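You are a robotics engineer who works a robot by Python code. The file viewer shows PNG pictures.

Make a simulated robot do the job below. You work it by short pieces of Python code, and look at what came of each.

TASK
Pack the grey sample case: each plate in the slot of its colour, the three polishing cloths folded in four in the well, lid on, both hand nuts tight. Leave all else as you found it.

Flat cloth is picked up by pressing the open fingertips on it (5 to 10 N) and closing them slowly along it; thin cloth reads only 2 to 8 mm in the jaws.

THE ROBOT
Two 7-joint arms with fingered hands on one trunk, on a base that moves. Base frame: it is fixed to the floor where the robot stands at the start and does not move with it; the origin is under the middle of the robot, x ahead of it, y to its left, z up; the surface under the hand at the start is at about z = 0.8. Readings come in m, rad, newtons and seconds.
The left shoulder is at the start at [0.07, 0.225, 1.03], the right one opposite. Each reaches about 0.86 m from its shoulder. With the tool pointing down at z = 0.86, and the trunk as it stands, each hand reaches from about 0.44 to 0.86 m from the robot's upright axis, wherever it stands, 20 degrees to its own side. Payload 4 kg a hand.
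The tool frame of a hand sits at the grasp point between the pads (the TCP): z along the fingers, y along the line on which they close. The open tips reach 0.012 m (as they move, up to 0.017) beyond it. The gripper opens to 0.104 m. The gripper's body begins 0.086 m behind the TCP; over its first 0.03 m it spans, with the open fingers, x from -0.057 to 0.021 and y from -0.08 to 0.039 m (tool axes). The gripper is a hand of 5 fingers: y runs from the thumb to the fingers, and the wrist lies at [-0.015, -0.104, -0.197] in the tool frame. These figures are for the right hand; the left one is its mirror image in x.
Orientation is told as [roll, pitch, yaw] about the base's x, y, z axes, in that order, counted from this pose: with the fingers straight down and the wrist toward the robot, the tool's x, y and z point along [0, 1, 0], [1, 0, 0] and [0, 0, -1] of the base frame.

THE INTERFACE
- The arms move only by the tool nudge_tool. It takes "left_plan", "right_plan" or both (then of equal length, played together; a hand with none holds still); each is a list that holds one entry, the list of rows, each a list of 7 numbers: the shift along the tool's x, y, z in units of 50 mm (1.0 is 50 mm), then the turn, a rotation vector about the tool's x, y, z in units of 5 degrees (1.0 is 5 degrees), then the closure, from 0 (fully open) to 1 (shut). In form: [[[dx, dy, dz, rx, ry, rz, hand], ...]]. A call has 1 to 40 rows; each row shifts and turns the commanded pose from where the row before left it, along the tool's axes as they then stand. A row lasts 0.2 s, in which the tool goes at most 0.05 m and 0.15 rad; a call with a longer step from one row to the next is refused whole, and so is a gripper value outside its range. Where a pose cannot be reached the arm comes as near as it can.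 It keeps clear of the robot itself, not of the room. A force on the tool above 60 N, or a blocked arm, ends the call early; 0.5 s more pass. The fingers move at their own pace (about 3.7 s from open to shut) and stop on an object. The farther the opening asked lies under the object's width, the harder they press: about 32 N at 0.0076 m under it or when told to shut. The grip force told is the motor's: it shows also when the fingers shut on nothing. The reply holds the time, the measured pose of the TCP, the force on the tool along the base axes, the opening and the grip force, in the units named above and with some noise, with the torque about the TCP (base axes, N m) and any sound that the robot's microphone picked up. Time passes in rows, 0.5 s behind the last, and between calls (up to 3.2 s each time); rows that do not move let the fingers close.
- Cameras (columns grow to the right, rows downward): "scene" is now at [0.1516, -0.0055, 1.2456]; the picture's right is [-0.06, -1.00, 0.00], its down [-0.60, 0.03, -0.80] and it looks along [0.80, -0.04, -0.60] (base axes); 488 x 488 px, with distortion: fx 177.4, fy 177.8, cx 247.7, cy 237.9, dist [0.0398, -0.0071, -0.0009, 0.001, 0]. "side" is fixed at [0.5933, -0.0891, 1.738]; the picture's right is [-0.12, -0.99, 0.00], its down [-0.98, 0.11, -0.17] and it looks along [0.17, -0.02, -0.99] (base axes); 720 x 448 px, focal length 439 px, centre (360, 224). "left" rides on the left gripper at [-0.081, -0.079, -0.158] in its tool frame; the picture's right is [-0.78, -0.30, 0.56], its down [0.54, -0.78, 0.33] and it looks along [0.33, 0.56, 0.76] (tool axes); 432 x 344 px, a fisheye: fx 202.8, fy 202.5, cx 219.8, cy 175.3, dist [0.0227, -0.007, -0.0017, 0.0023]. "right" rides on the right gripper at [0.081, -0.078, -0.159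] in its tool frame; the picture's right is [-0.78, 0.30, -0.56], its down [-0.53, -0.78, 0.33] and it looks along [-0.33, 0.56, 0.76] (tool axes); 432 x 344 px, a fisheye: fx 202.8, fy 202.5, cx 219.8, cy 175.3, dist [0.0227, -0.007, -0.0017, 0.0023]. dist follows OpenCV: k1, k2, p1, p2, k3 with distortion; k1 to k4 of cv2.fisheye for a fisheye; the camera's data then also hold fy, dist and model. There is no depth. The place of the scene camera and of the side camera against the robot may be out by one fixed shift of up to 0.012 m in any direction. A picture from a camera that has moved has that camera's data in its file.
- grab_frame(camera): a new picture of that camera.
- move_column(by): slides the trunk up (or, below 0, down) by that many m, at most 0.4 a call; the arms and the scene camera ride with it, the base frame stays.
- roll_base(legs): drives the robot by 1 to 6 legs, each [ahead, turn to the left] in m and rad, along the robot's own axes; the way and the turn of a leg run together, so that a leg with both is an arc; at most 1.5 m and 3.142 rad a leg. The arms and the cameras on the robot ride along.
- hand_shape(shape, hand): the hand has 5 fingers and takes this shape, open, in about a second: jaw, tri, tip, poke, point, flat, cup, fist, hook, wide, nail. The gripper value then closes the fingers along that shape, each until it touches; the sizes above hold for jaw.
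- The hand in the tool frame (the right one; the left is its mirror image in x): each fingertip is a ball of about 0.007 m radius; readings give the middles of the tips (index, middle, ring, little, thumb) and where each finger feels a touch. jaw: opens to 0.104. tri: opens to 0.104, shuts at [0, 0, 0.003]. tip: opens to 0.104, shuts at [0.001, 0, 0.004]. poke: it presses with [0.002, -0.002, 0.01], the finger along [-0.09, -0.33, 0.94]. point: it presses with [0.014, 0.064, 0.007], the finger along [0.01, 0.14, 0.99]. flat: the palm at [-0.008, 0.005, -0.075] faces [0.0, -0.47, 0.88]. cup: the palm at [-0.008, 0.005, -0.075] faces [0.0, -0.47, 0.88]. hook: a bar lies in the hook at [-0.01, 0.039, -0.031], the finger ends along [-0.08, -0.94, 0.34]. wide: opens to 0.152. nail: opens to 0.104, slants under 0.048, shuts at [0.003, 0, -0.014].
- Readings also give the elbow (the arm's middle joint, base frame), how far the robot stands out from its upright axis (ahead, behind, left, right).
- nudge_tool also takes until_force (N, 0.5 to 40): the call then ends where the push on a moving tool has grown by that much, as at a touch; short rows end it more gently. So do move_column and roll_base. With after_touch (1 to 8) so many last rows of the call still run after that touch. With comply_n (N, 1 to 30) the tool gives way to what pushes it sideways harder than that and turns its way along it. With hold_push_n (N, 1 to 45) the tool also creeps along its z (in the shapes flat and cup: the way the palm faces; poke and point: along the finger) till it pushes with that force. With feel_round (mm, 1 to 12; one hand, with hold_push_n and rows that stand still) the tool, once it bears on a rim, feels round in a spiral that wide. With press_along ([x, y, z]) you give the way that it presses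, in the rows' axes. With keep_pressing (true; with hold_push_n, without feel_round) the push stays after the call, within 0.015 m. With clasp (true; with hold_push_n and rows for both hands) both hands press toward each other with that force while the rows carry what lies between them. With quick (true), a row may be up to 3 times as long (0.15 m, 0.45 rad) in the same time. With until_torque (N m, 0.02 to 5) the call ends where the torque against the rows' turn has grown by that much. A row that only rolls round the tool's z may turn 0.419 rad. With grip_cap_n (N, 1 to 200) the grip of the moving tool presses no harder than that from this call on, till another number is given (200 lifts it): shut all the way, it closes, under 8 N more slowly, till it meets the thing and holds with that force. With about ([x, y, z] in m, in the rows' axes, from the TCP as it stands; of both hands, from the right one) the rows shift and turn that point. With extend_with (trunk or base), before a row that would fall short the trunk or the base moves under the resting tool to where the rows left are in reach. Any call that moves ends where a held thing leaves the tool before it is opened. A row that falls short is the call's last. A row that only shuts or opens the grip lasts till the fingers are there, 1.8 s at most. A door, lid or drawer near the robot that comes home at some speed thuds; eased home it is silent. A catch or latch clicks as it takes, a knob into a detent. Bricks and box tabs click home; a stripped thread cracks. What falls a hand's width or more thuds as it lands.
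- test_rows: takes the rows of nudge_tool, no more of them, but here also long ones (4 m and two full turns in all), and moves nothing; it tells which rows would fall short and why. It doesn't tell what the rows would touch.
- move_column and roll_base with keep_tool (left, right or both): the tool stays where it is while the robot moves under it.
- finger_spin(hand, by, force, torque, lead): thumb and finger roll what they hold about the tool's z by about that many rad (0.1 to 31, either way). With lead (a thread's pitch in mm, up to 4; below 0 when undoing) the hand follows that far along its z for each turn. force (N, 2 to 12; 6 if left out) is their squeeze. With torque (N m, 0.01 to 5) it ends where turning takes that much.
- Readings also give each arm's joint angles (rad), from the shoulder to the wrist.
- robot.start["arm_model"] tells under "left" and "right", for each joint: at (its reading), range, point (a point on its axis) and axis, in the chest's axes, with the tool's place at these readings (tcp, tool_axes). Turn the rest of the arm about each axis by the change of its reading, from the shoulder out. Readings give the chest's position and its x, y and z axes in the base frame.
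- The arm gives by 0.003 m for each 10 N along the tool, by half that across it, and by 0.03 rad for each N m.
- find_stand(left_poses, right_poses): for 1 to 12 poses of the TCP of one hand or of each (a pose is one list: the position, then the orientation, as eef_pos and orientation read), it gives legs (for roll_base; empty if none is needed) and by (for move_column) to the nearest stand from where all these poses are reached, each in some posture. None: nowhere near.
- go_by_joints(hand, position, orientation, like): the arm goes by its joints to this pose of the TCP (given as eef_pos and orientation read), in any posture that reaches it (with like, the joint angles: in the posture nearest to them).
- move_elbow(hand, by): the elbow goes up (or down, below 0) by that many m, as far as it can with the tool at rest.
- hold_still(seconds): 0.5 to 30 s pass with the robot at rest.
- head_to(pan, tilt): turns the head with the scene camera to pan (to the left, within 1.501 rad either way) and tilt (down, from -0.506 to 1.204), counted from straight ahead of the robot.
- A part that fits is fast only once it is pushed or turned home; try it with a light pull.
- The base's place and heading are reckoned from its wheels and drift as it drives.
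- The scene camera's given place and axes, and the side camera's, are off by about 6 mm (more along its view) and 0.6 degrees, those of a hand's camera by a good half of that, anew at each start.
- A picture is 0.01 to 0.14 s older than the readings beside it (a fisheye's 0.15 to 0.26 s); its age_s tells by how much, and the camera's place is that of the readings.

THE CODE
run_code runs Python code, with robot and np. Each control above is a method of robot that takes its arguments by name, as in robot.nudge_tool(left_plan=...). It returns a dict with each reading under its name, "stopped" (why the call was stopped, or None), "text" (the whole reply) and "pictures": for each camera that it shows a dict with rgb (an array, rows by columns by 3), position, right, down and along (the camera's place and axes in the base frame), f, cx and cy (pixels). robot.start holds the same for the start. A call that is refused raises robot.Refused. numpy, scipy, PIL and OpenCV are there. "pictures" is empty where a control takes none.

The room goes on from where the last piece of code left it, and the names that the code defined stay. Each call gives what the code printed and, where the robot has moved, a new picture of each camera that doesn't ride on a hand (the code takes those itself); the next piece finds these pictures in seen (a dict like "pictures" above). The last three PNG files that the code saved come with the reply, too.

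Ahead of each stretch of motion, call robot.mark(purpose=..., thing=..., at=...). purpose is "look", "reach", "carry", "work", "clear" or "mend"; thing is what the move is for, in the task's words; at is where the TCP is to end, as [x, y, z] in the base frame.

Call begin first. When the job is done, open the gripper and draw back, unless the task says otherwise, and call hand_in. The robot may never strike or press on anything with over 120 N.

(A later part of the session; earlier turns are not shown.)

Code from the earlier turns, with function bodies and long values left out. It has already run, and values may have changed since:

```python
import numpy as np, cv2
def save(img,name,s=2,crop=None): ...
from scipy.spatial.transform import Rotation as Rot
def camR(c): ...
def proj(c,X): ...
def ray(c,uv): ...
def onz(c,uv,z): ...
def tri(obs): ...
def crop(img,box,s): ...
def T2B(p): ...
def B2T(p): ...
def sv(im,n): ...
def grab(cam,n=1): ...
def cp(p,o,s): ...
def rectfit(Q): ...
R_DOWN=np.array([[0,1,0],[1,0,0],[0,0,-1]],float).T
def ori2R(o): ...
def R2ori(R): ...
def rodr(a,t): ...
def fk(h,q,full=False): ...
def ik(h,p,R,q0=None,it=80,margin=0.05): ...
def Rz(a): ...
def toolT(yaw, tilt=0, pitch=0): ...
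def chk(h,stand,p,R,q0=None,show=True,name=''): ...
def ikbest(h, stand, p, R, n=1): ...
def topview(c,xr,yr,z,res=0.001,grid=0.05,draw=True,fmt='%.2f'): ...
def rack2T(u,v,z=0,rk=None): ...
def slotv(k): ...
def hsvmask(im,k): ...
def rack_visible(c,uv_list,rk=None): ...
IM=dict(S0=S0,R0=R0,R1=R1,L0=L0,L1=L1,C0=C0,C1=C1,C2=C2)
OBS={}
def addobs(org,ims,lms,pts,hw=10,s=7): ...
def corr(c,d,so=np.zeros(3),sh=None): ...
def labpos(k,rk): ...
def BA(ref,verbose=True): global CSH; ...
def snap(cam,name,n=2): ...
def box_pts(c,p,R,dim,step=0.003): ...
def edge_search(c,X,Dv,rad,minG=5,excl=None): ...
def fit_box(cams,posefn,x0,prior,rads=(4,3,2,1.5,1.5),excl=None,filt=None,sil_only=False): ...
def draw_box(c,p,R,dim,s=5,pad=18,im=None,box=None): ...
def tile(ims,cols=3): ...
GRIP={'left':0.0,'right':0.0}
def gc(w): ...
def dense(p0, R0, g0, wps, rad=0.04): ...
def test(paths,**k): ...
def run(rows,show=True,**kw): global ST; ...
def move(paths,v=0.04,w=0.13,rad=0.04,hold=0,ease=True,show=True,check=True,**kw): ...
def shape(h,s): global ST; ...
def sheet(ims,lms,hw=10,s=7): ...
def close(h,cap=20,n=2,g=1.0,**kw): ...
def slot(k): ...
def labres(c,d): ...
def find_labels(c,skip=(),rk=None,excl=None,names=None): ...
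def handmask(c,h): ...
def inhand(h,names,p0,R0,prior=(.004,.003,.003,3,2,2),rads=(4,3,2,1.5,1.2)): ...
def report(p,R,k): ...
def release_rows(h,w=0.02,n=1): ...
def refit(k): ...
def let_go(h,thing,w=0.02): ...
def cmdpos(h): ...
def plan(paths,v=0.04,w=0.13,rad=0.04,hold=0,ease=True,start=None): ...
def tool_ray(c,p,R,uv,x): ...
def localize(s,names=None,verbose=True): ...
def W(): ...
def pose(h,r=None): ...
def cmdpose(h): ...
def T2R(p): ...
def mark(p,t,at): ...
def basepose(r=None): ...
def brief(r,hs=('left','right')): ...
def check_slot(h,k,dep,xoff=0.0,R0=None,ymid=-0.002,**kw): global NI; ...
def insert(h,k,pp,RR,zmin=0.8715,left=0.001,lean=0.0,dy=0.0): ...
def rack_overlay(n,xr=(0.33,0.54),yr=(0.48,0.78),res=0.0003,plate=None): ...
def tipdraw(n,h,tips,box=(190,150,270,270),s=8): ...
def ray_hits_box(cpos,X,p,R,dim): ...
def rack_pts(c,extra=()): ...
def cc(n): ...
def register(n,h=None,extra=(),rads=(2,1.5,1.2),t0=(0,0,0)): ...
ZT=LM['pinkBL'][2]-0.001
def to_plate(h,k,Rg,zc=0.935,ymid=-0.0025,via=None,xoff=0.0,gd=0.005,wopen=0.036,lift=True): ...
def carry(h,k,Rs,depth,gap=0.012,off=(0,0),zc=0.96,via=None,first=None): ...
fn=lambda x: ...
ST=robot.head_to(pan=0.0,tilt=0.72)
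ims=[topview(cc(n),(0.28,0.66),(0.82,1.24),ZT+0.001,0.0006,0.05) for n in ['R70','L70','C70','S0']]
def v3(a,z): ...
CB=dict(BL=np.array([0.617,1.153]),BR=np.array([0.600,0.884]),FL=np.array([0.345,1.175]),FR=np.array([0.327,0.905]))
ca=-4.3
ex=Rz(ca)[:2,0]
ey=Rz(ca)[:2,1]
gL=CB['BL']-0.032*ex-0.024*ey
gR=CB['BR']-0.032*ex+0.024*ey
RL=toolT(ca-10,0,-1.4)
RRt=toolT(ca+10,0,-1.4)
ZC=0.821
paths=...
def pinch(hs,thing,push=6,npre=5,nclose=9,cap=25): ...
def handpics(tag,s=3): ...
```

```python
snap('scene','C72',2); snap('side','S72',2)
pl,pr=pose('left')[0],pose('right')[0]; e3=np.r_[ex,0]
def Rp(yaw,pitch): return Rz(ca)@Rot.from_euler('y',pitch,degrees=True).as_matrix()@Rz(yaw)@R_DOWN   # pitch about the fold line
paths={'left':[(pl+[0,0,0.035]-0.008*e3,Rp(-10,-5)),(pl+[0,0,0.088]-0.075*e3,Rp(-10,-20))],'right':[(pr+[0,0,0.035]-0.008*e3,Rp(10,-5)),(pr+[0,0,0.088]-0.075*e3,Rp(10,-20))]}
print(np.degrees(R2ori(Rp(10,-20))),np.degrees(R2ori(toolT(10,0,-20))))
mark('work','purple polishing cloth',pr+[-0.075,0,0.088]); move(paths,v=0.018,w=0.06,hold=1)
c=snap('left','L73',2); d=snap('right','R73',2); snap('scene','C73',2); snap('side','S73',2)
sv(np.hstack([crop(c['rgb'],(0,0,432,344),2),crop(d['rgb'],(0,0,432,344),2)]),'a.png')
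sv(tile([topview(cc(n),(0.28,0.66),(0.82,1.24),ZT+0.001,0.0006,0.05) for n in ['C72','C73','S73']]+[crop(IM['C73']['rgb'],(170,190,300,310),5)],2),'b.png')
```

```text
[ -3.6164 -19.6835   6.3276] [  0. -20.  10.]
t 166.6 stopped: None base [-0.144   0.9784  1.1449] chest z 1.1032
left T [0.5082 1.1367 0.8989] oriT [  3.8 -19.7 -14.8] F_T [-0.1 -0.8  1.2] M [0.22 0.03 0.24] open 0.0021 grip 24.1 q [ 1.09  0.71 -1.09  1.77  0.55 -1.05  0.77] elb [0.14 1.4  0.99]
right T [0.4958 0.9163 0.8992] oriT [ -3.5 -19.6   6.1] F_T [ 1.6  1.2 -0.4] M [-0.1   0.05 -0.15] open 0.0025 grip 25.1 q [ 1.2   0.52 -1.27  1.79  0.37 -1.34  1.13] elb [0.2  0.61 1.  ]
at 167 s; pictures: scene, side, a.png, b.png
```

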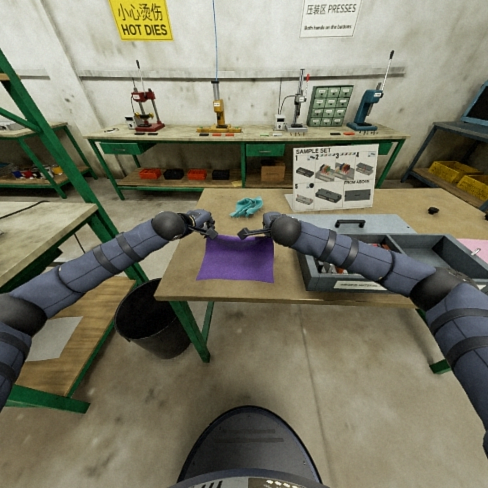

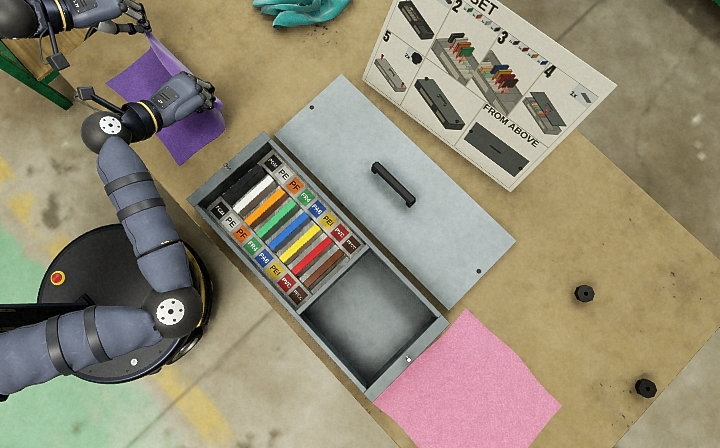

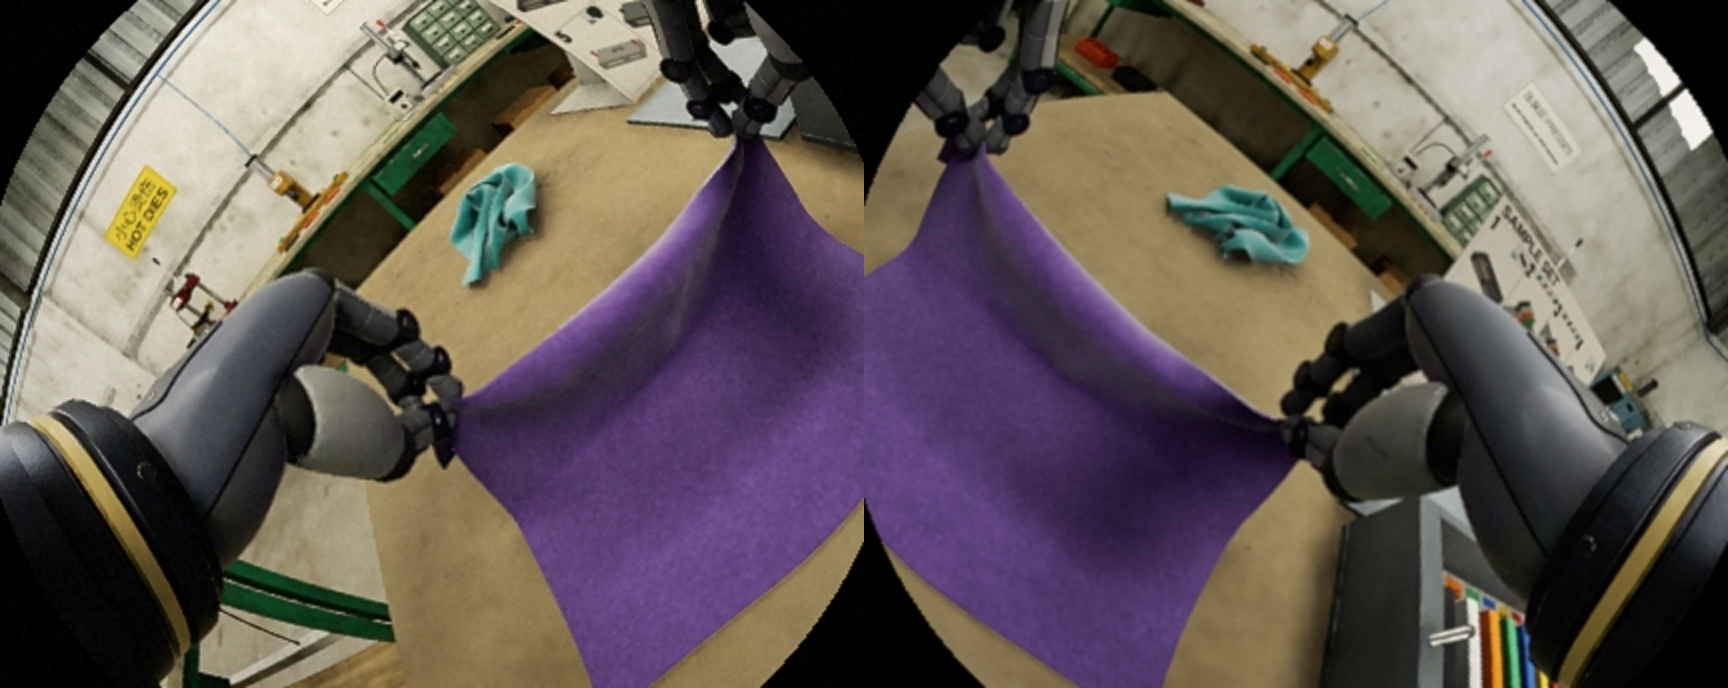

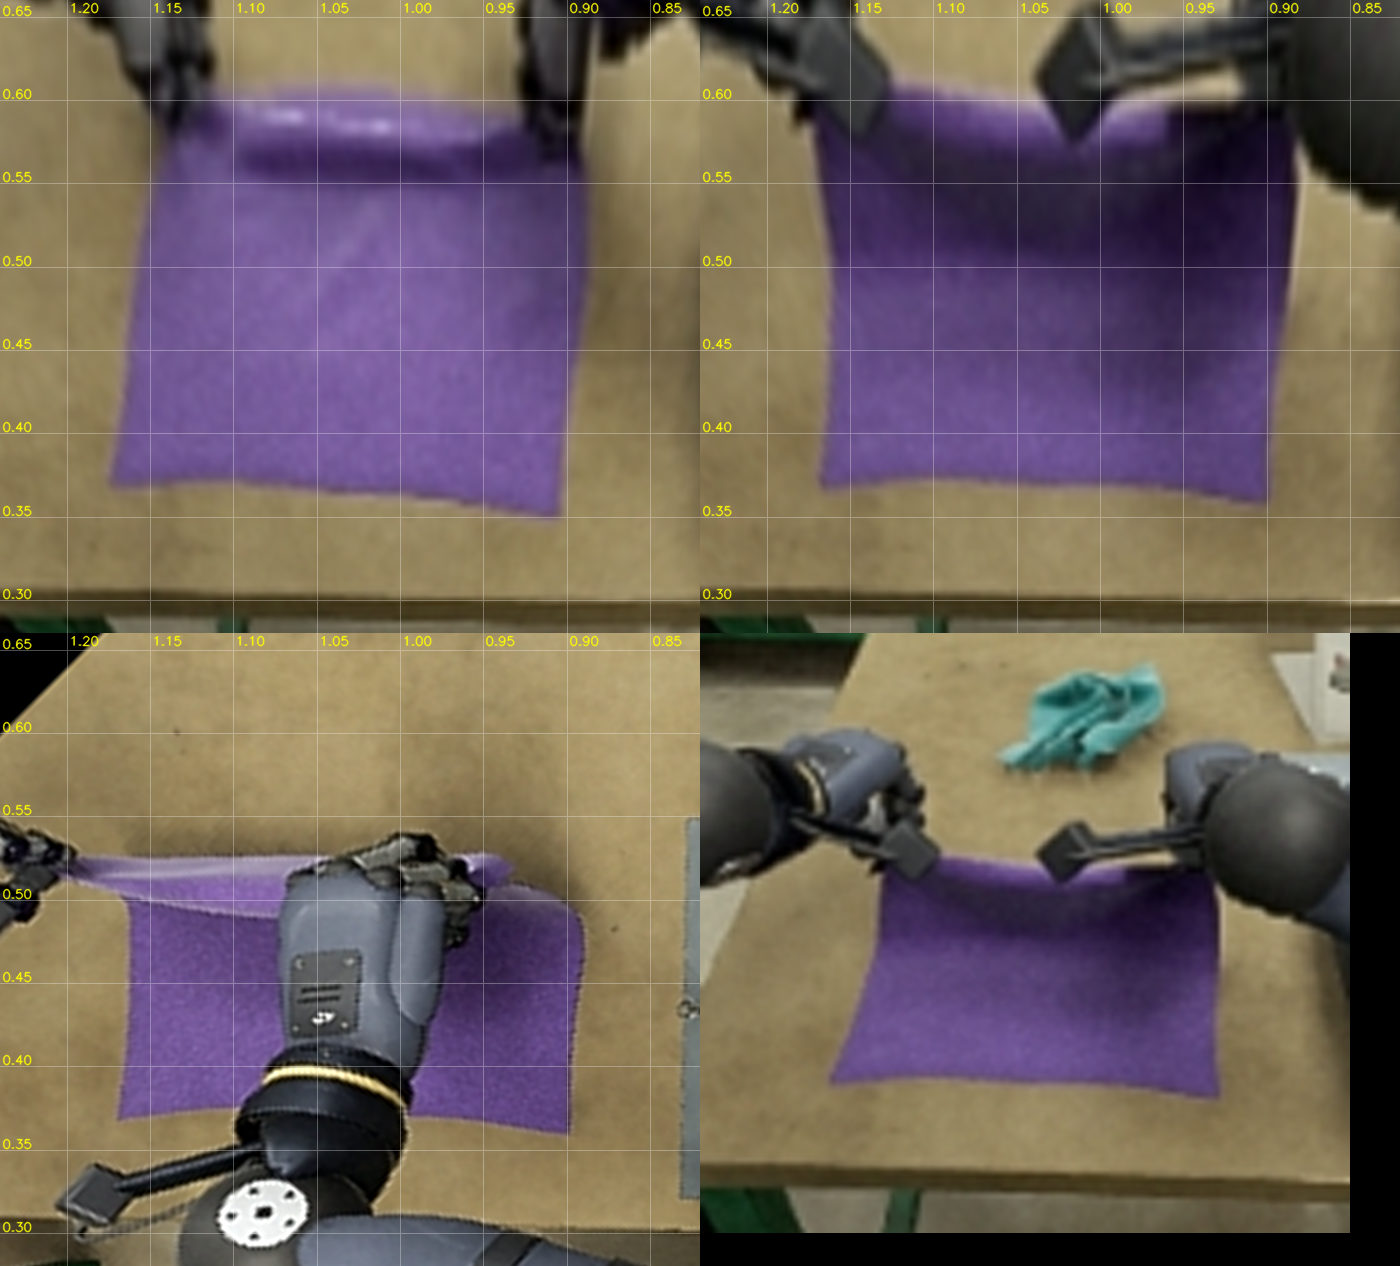

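```python
eL=np.array([0.368+0.018,1.168-0.024,0.828]); eR=np.array([0.358+0.018,0.899+0.024,0.828])
paths={'left':[(eL+[0.05,-0.003,0.052],Rp(-10,-31)),(eL+[0.008,0,0.018],Rp(-10,-39)),(eL,Rp(-10,-40))],'right':[(eR+[0.05,-0.003,0.052],Rp(10,-31)),(eR+[0.008,0,0.018],Rp(10,-39)),(eR,Rp(10,-40))]}
if test(paths):
    mark('work','purple polishing cloth',eR); move(paths,v=0.018,w=0.06,hold=1)
def allpics(tag,xr=(0.28,0.66),yr=(0.82,1.24),box=(170,200,300,320)):
    c=snap('left','L'+tag,2); d=snap('right','R'+tag,2); snap('scene','C'+tag,2); snap('side','S'+tag,2)
    sv(np.hstack([crop(c['rgb'],(0,0,432,344),2),crop(d['rgb'],(0,0,432,344),2)]),'a.png')
    sv(tile([topview(cc(n+tag),xr,yr,ZT+0.001,(yr[1]-yr[0])/700,0.05) for n in 'CSLR'],2),'b.png')
allpics('74')
```

```text
6 rows; every row is in reach
t 169.4 stopped: None base [-0.1441  0.9784  1.1449] chest z 1.103
left T [0.3856 1.1438 0.8274] oriT [  8.3 -39.3 -17.3] F_T [ 1.1 -1.1 -0.9] M [-0.07 -0.02  0.46] open 0.0019 grip 24.8 q [ 0.56  0.93 -1.1   2.2  -0.4  -0.94  1.29] elb [0.03 1.45 0.93]
right T [0.3761 0.9233 0.8279] oriT [ -8.2 -39.    8.6] F_T [2.  0.2 0.2] M [-0.09 -0.    0.04] open 0.0025 grip 25.2 q [ 0.91  0.58 -1.56  2.14 -0.42 -1.54  1.45] elb [0.15 0.59 0.93]
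at 169 s; pictures: scene, side, a.png, b.png
```

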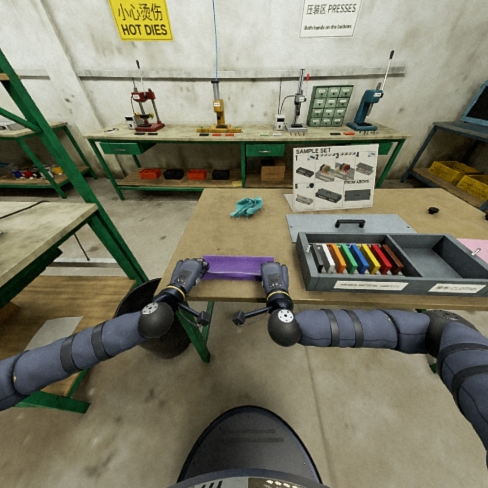

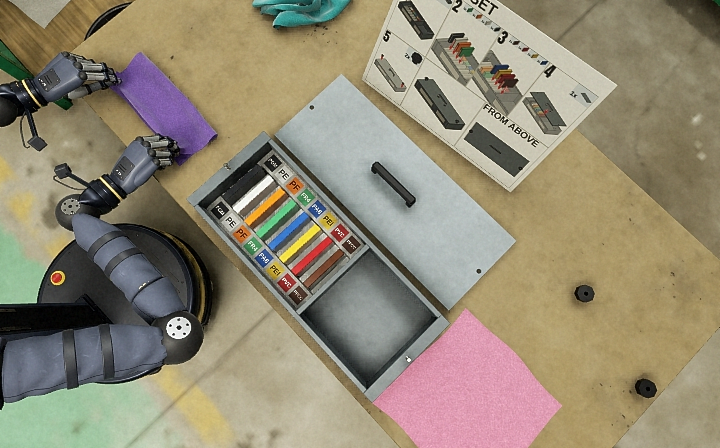

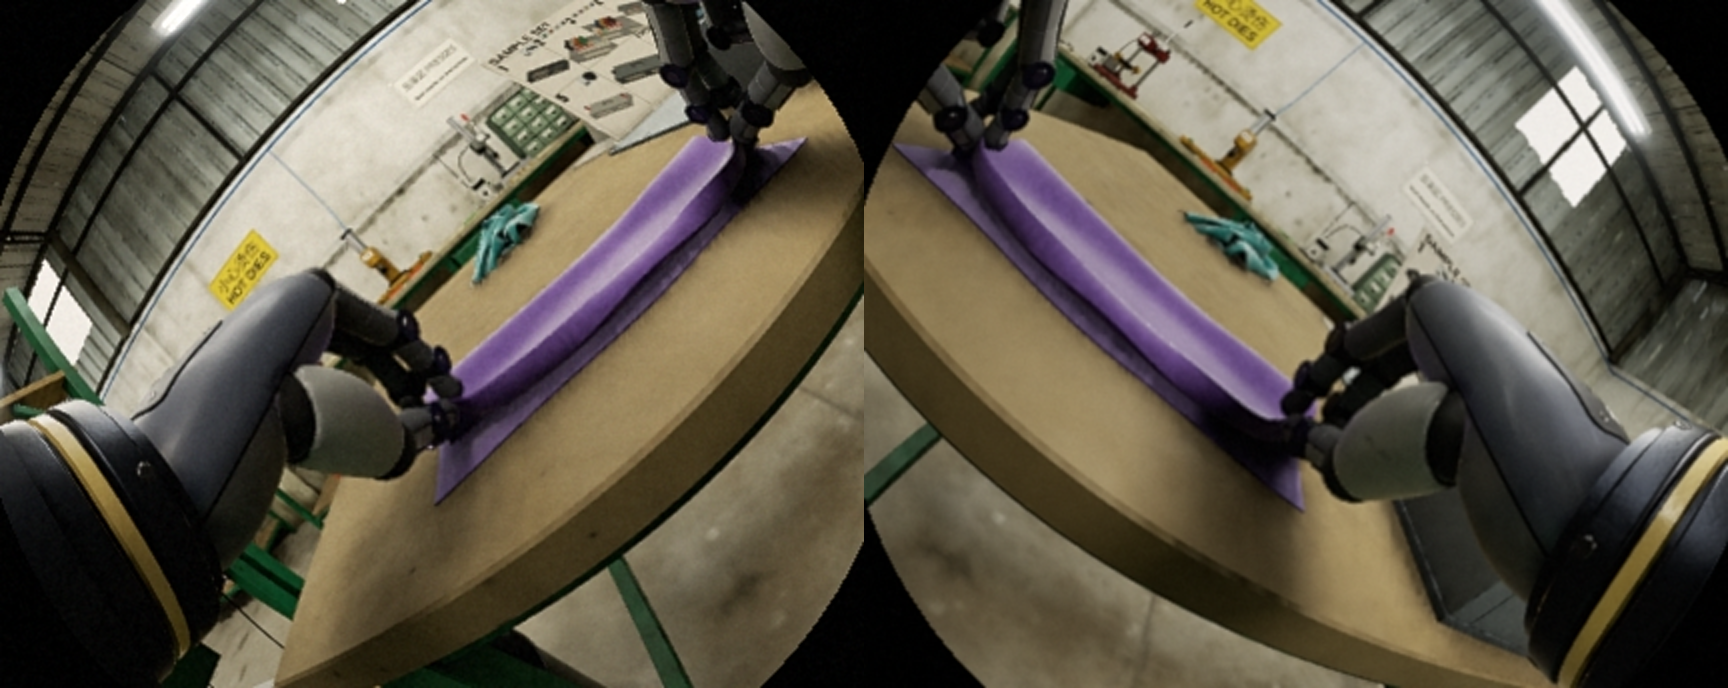

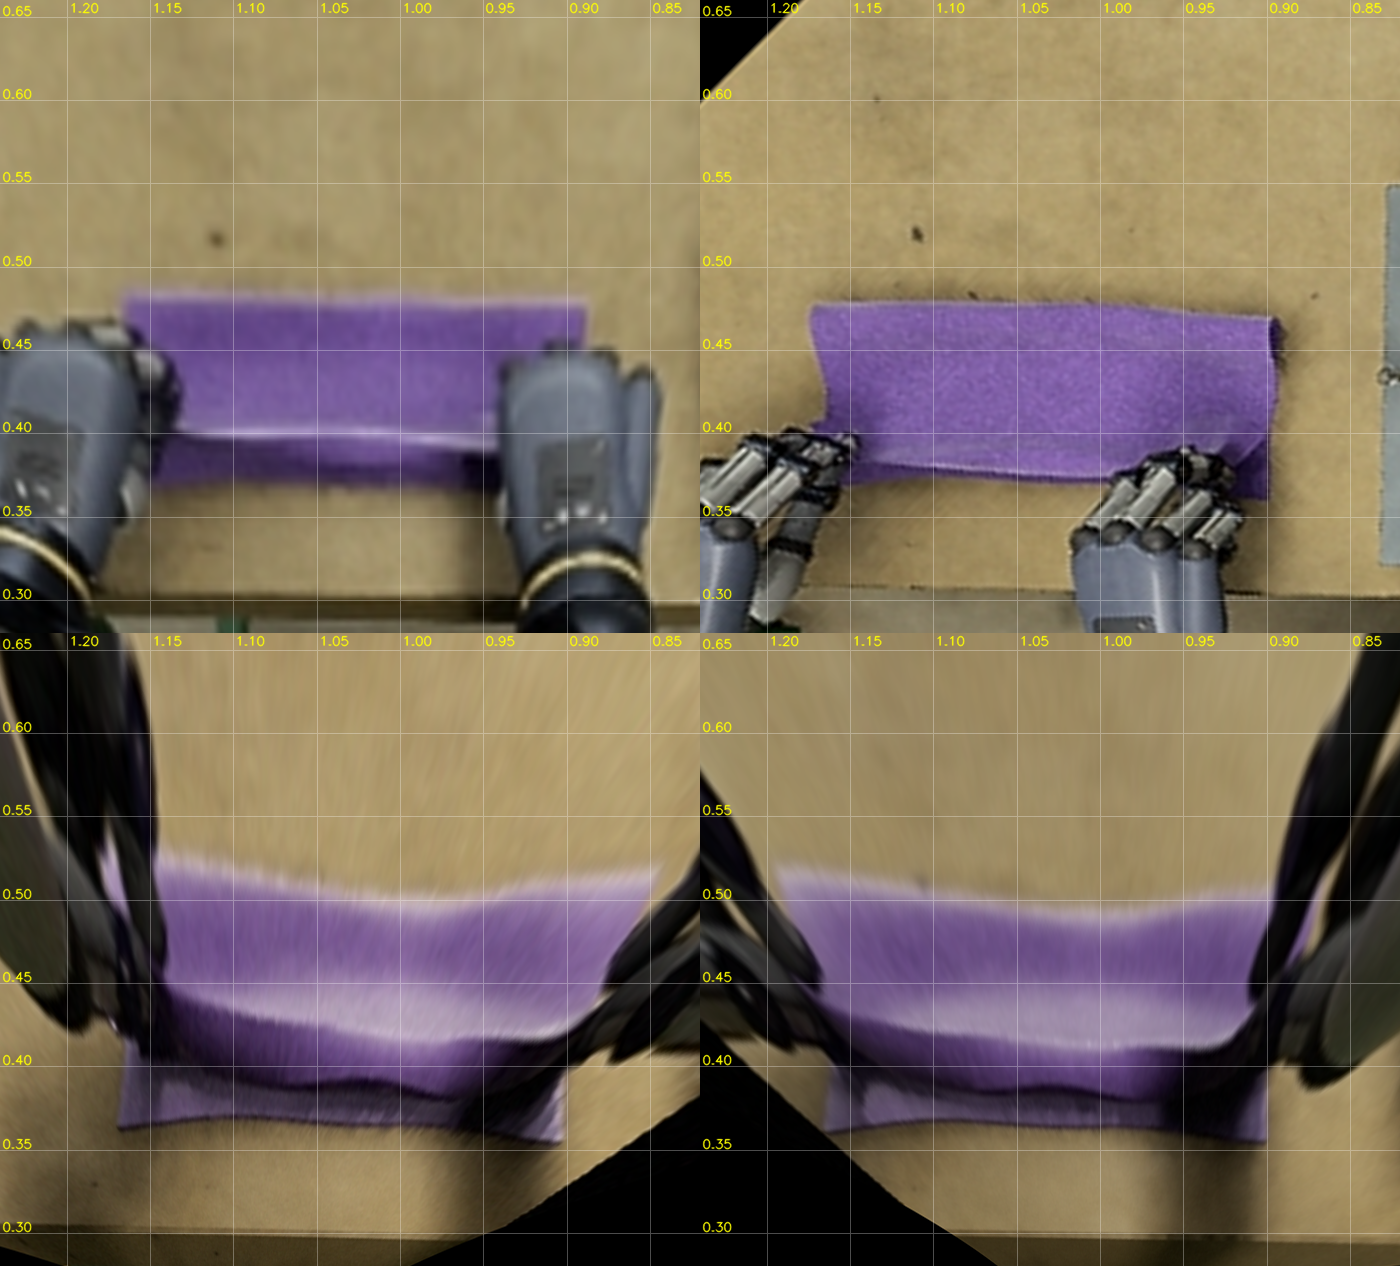

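```python
def gam(im,g=0.6): return (255*(im/255.)**g).astype(np.uint8)
c=snap('left','L74',6); d=snap('right','R74',6)
sv(gam(crop(c['rgb'],(200,40,420,265),6)),'a.png'); sv(gam(crop(d['rgb'],(5,40,245,265),6)),'b.png')
sv(gam(np.hstack([crop(IM['L73']['rgb'],(200,40,420,265),4),crop(IM['R73']['rgb'],(15,40,235,265),4)])),'c.png')
```

```text
at 169 s; pictures: a.png, b.png, c.png
```

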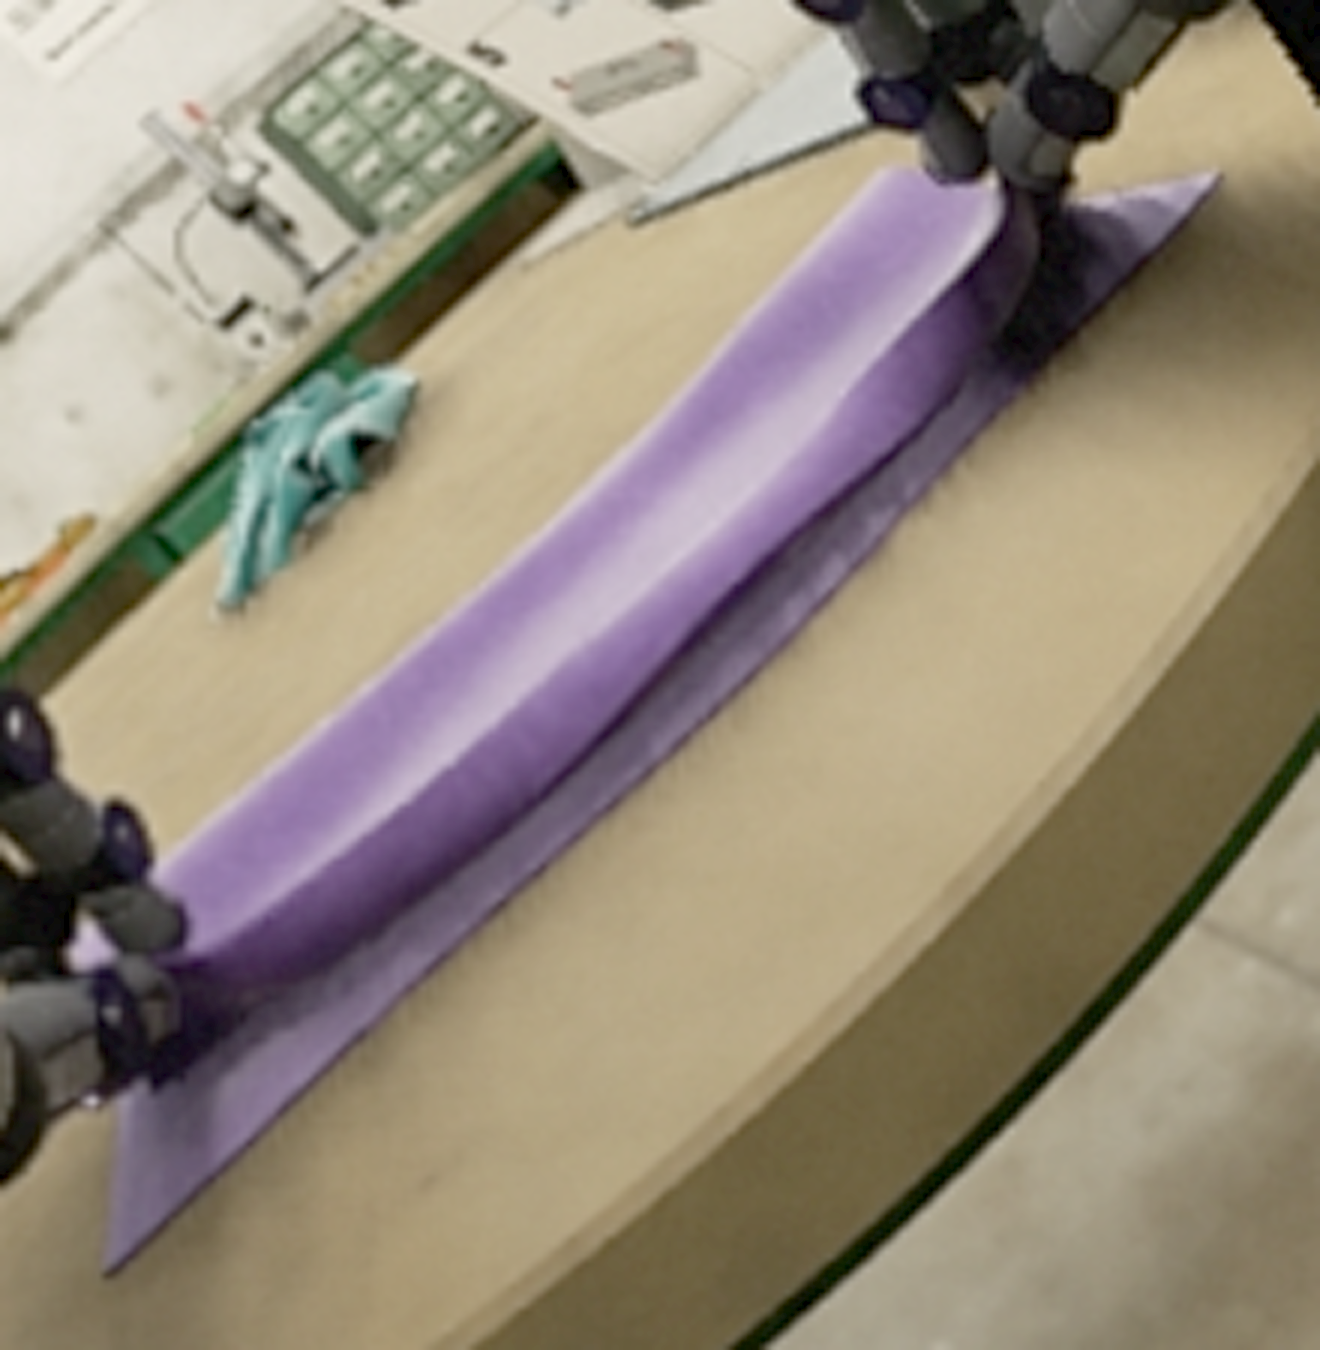

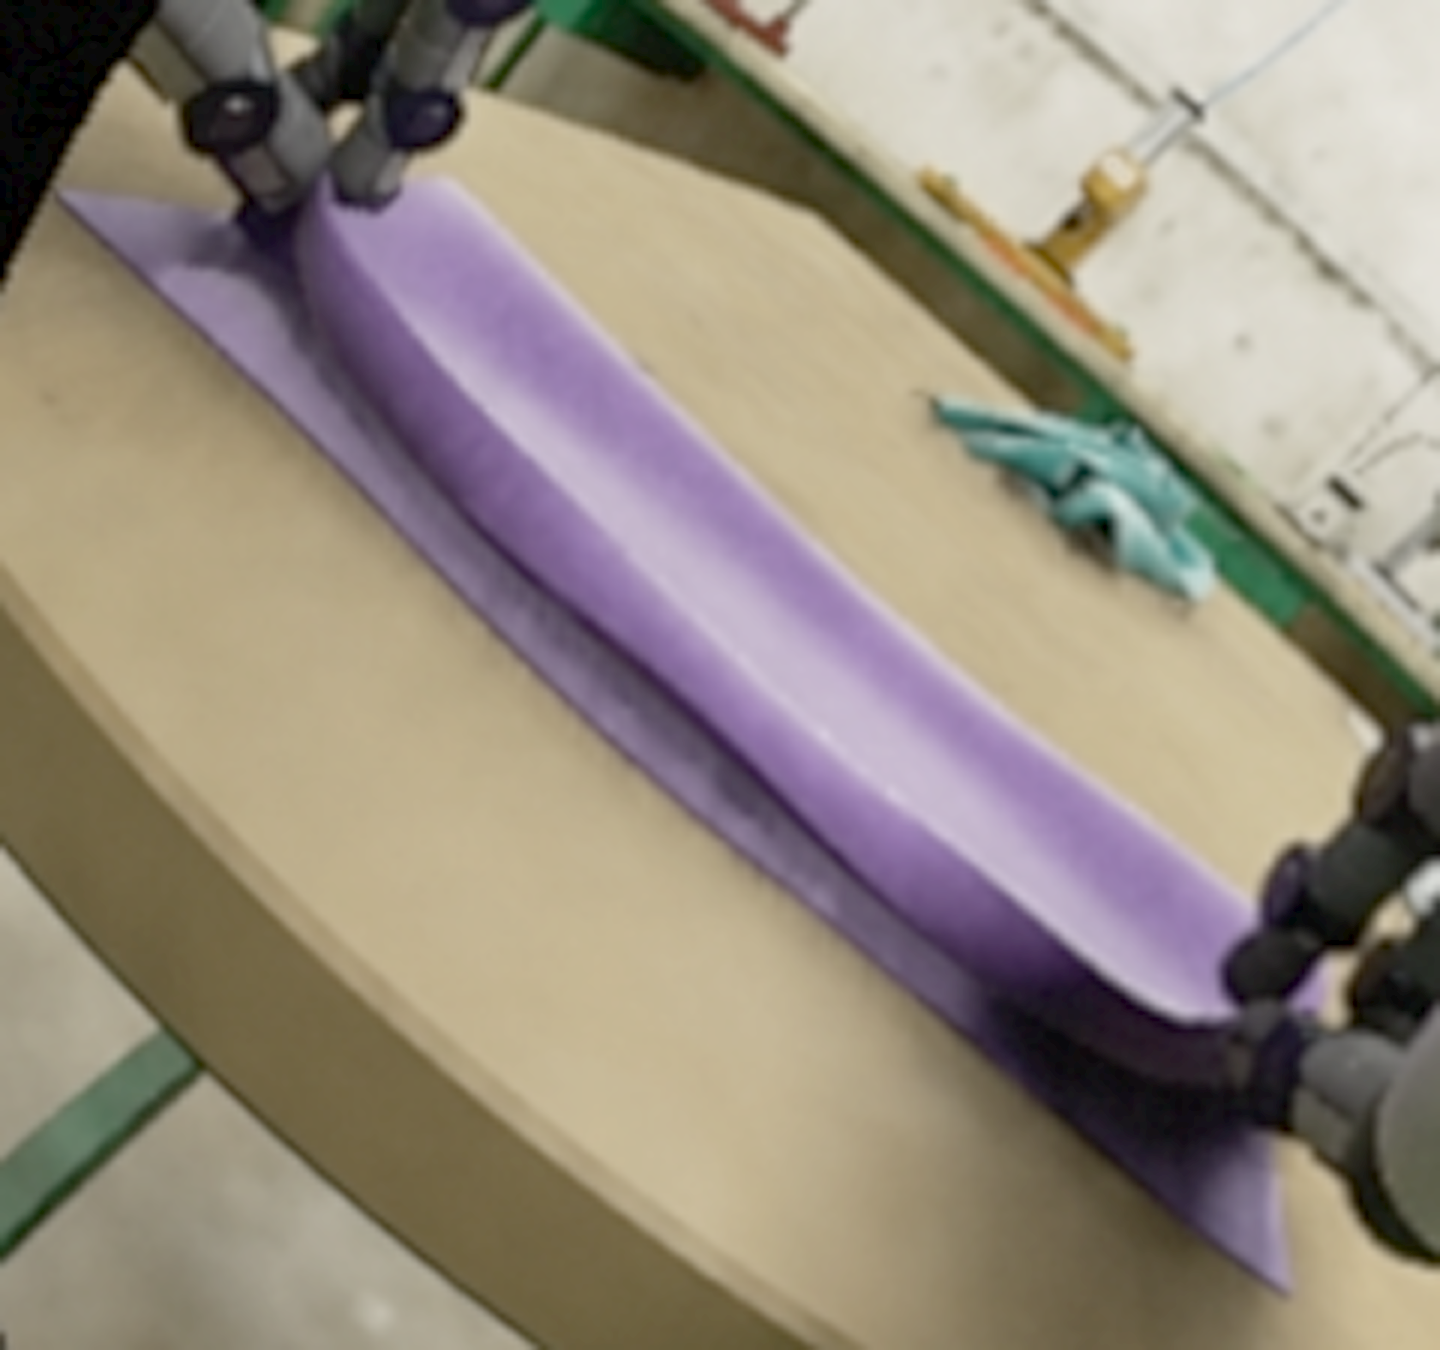

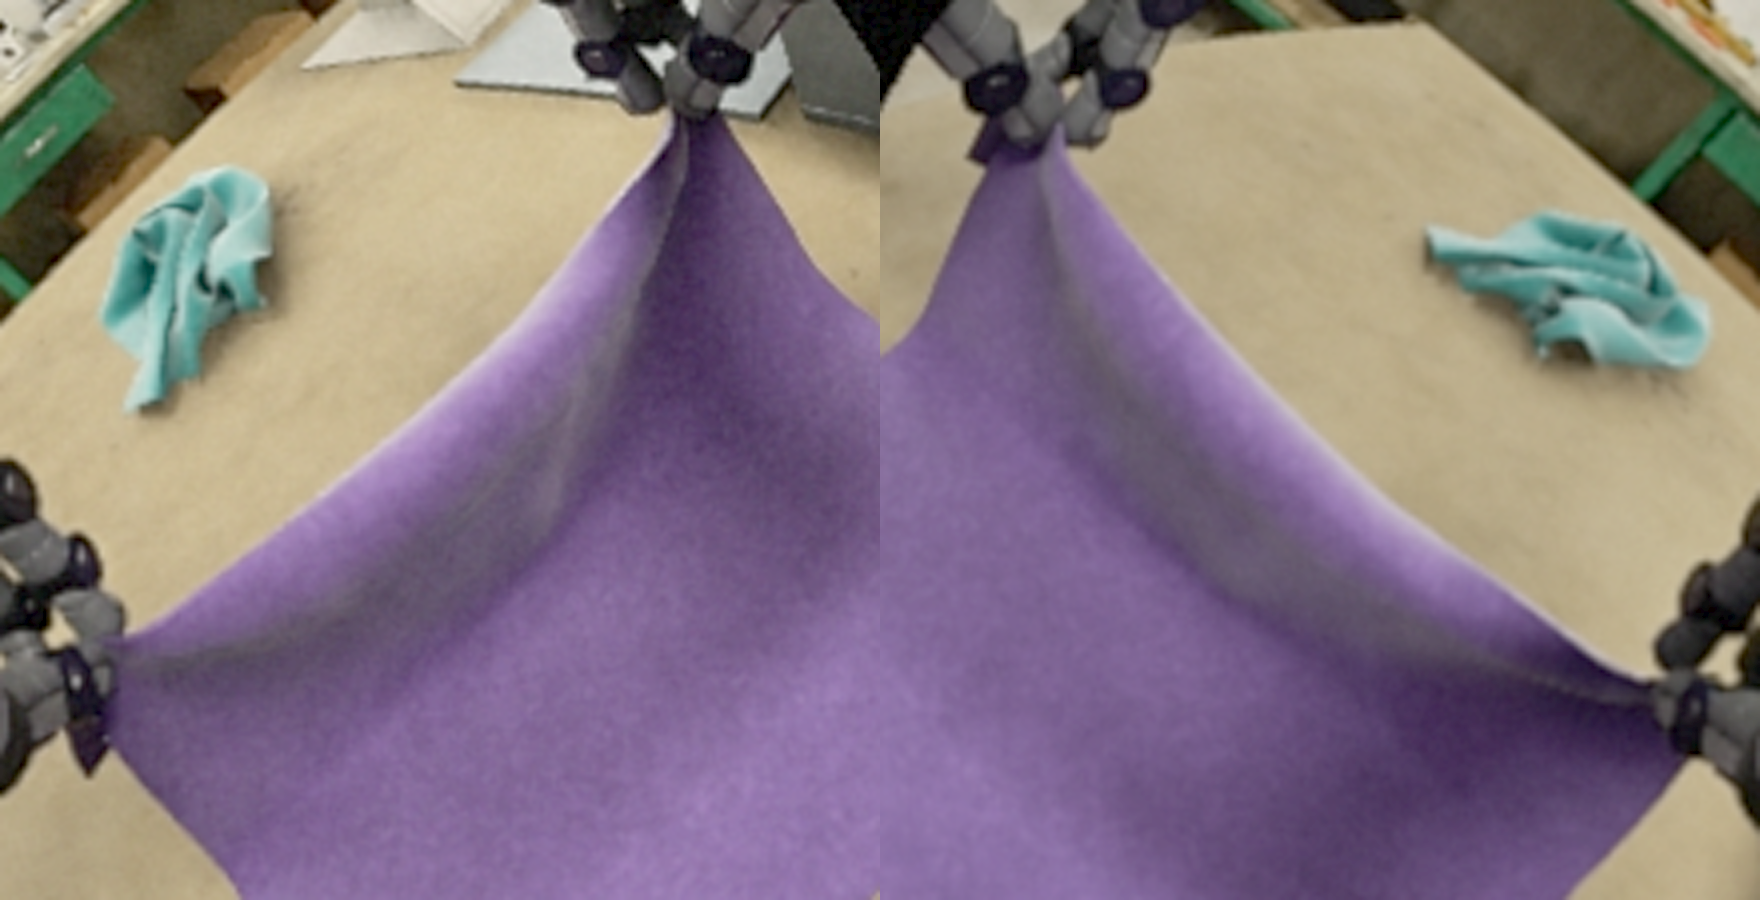

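```python
pl,pr=pose('left')[0],pose('right')[0]
mark('clear','purple polishing cloth',pr+[-0.03,0,0.07])
rows=plan({'left':[(pl+[0,0,0.006],None,gc(0.028))],'right':[(pr+[0,0,0.006],None,gc(0.028))]},hold=2); run(rows,show=False)
move({'left':[(pl+[-0.022,0,0.02],None),(pl+[-0.025,0.0,0.07],Rp(-15,-25),gc(0.04))],'right':[(pr+[-0.022,0,0.02],None),(pr+[-0.025,0,0.07],Rp(15,-25),gc(0.04))]},v=0.025,hold=1)
allpics('75')
```

```text
t 172.8 stopped: None base [-0.1441  0.9784  1.1449] chest z 1.1017
left T [0.3607 1.1446 0.8974] oriT [  7.  -24.1 -20.7] F_T [-0.3  0.7  0.3] M [-0.05 -0.11  0.06] open 0.04 grip 0.0 q [ 0.88  1.   -1.06  2.35  0.34 -1.14  0.96] elb [0.06 1.47 0.99]
right T [0.3514 0.9231 0.8978] oriT [ -7.  -24.   12.3] F_T [ 1.3  0.2 -1.1] M [ 0.18 -0.1   0.11] open 0.0379 grip 0.0 q [ 1.08  0.6  -1.33  2.32  0.16 -1.66  1.23] elb [0.17 0.58 0.97]
at 173 s; pictures: scene, side, a.png, b.png
```

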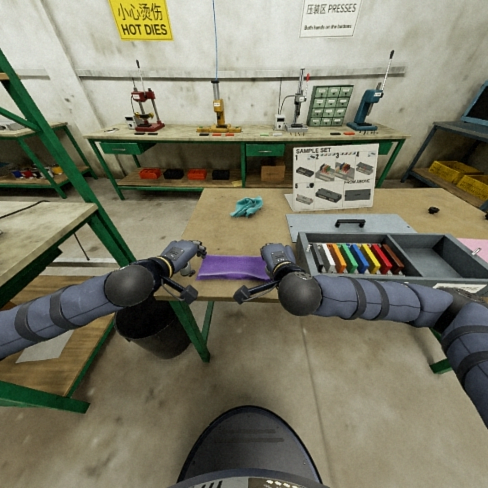

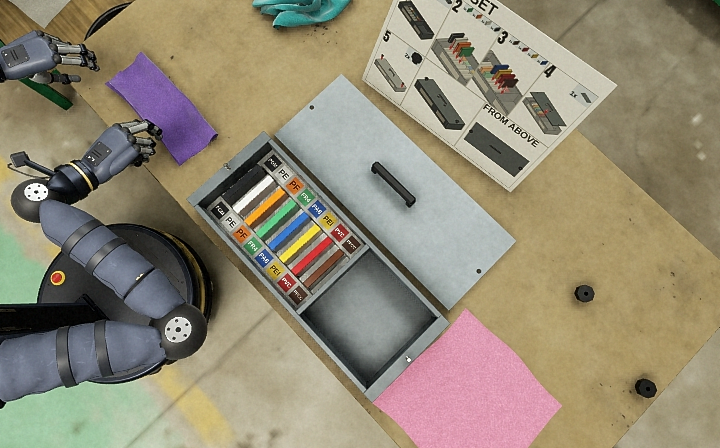

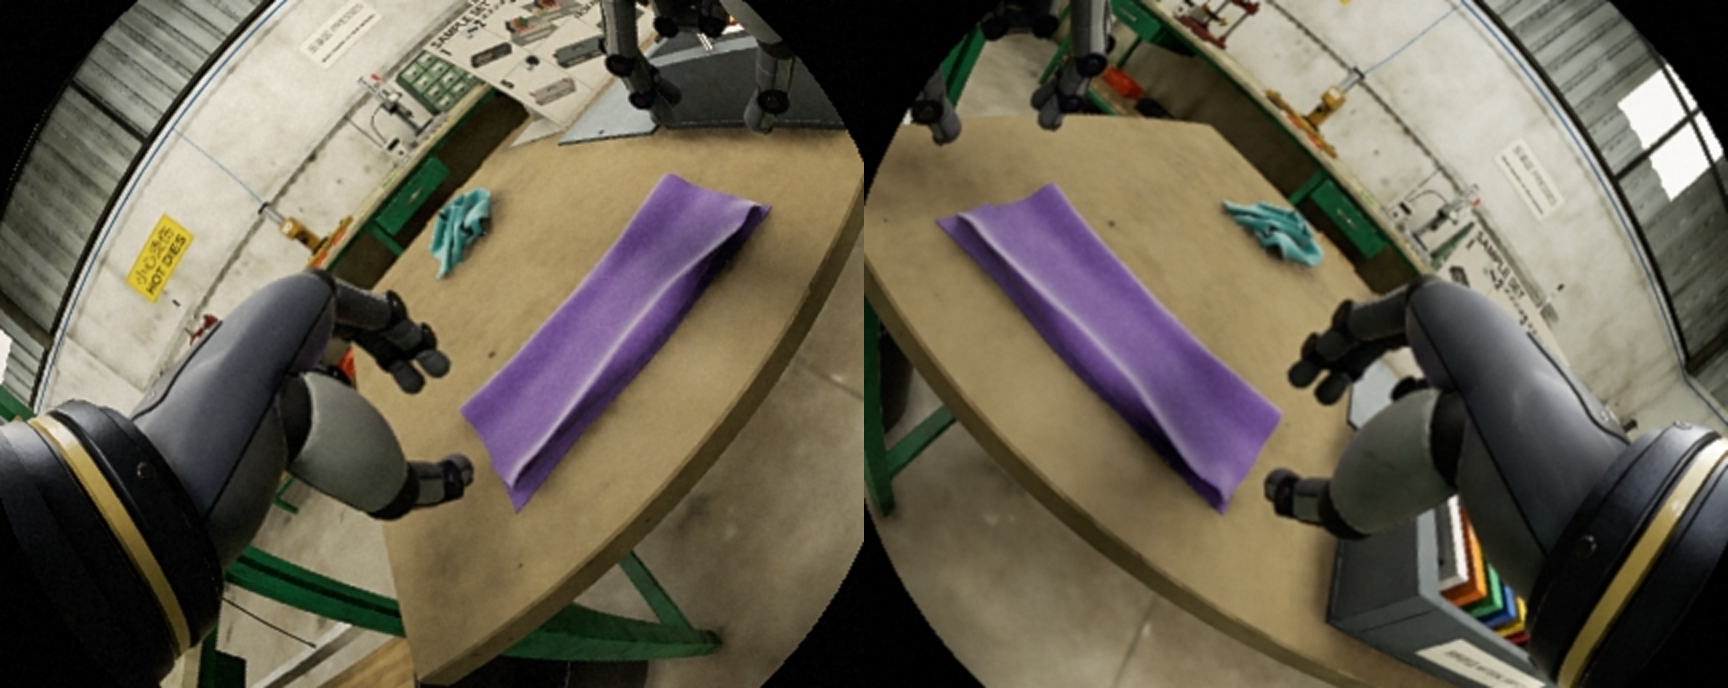

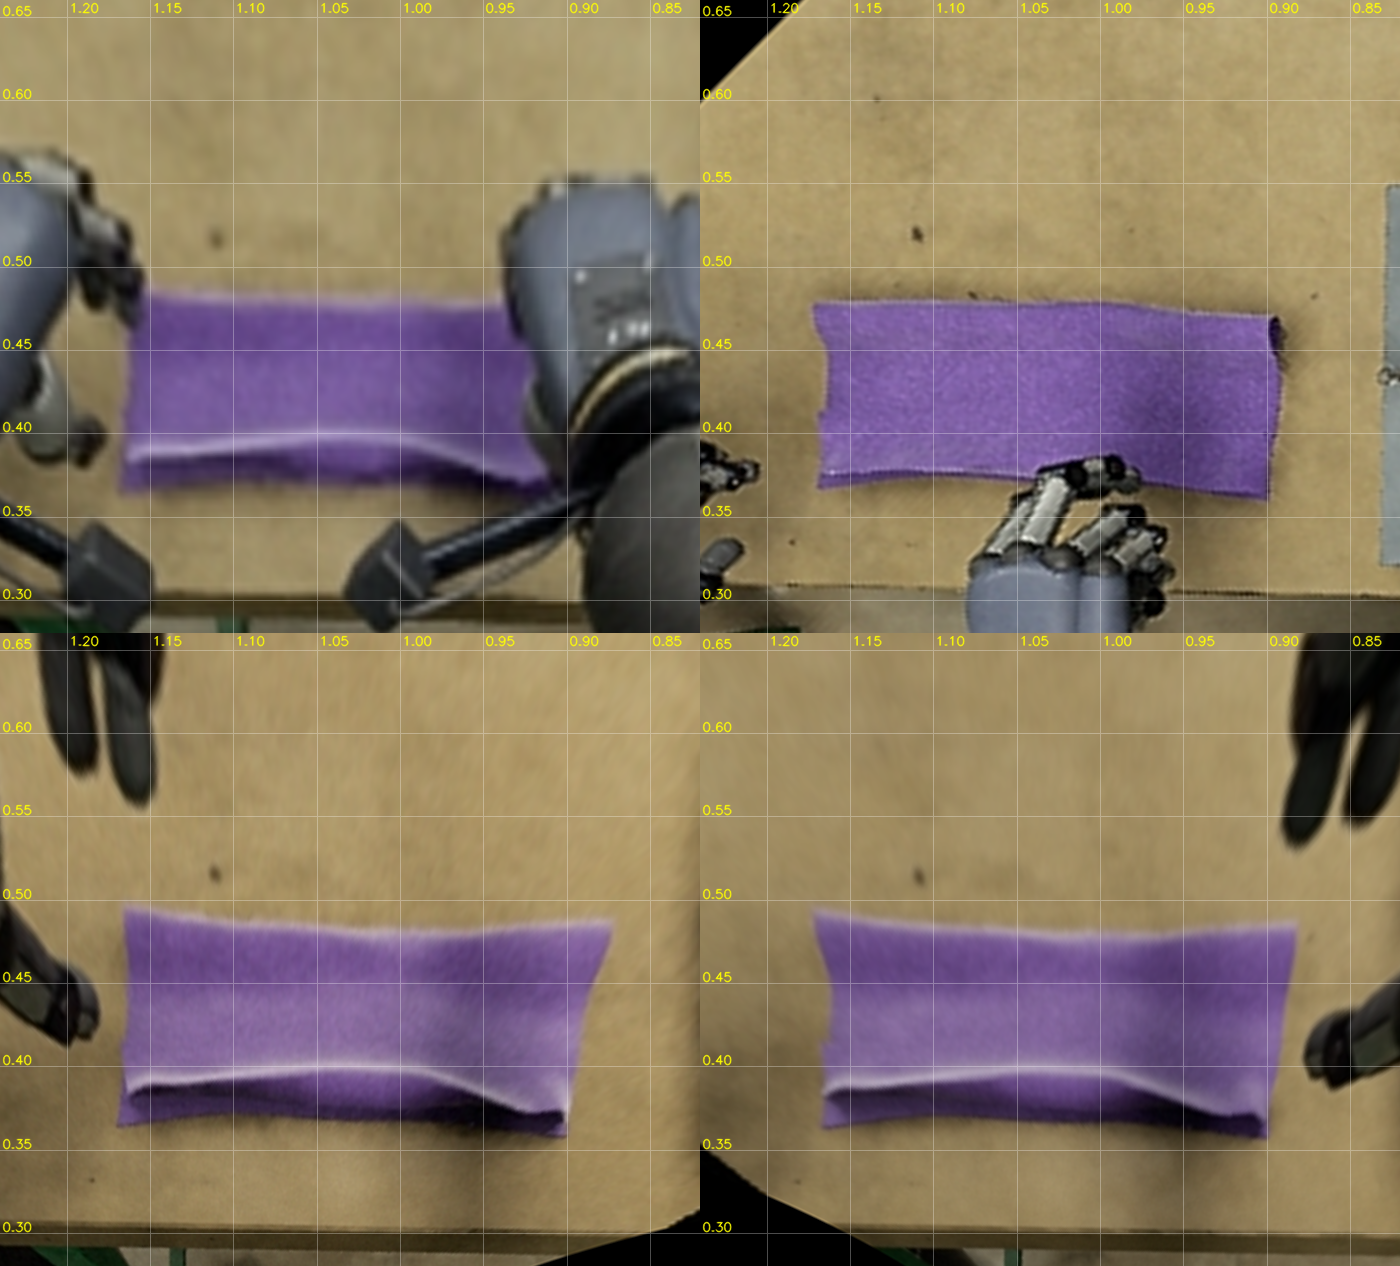

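```python
c=snap('left','L75',6); d=snap('right','R75',6); s=snap('side','S75',6)
sv(gam(np.hstack([crop(c['rgb'],(225,190,300,265),10),crop(c['rgb'],(320,80,395,155),10)])),'a.png'); sv(gam(np.hstack([crop(d['rgb'],(30,85,105,160),10),crop(d['rgb'],(140,190,215,265),10)])),'b.png')
sv(gam(crop(s['rgb'],(100,45,225,170),10)),'c.png')
```

```text
at 173 s; pictures: a.png, b.png, c.png
```

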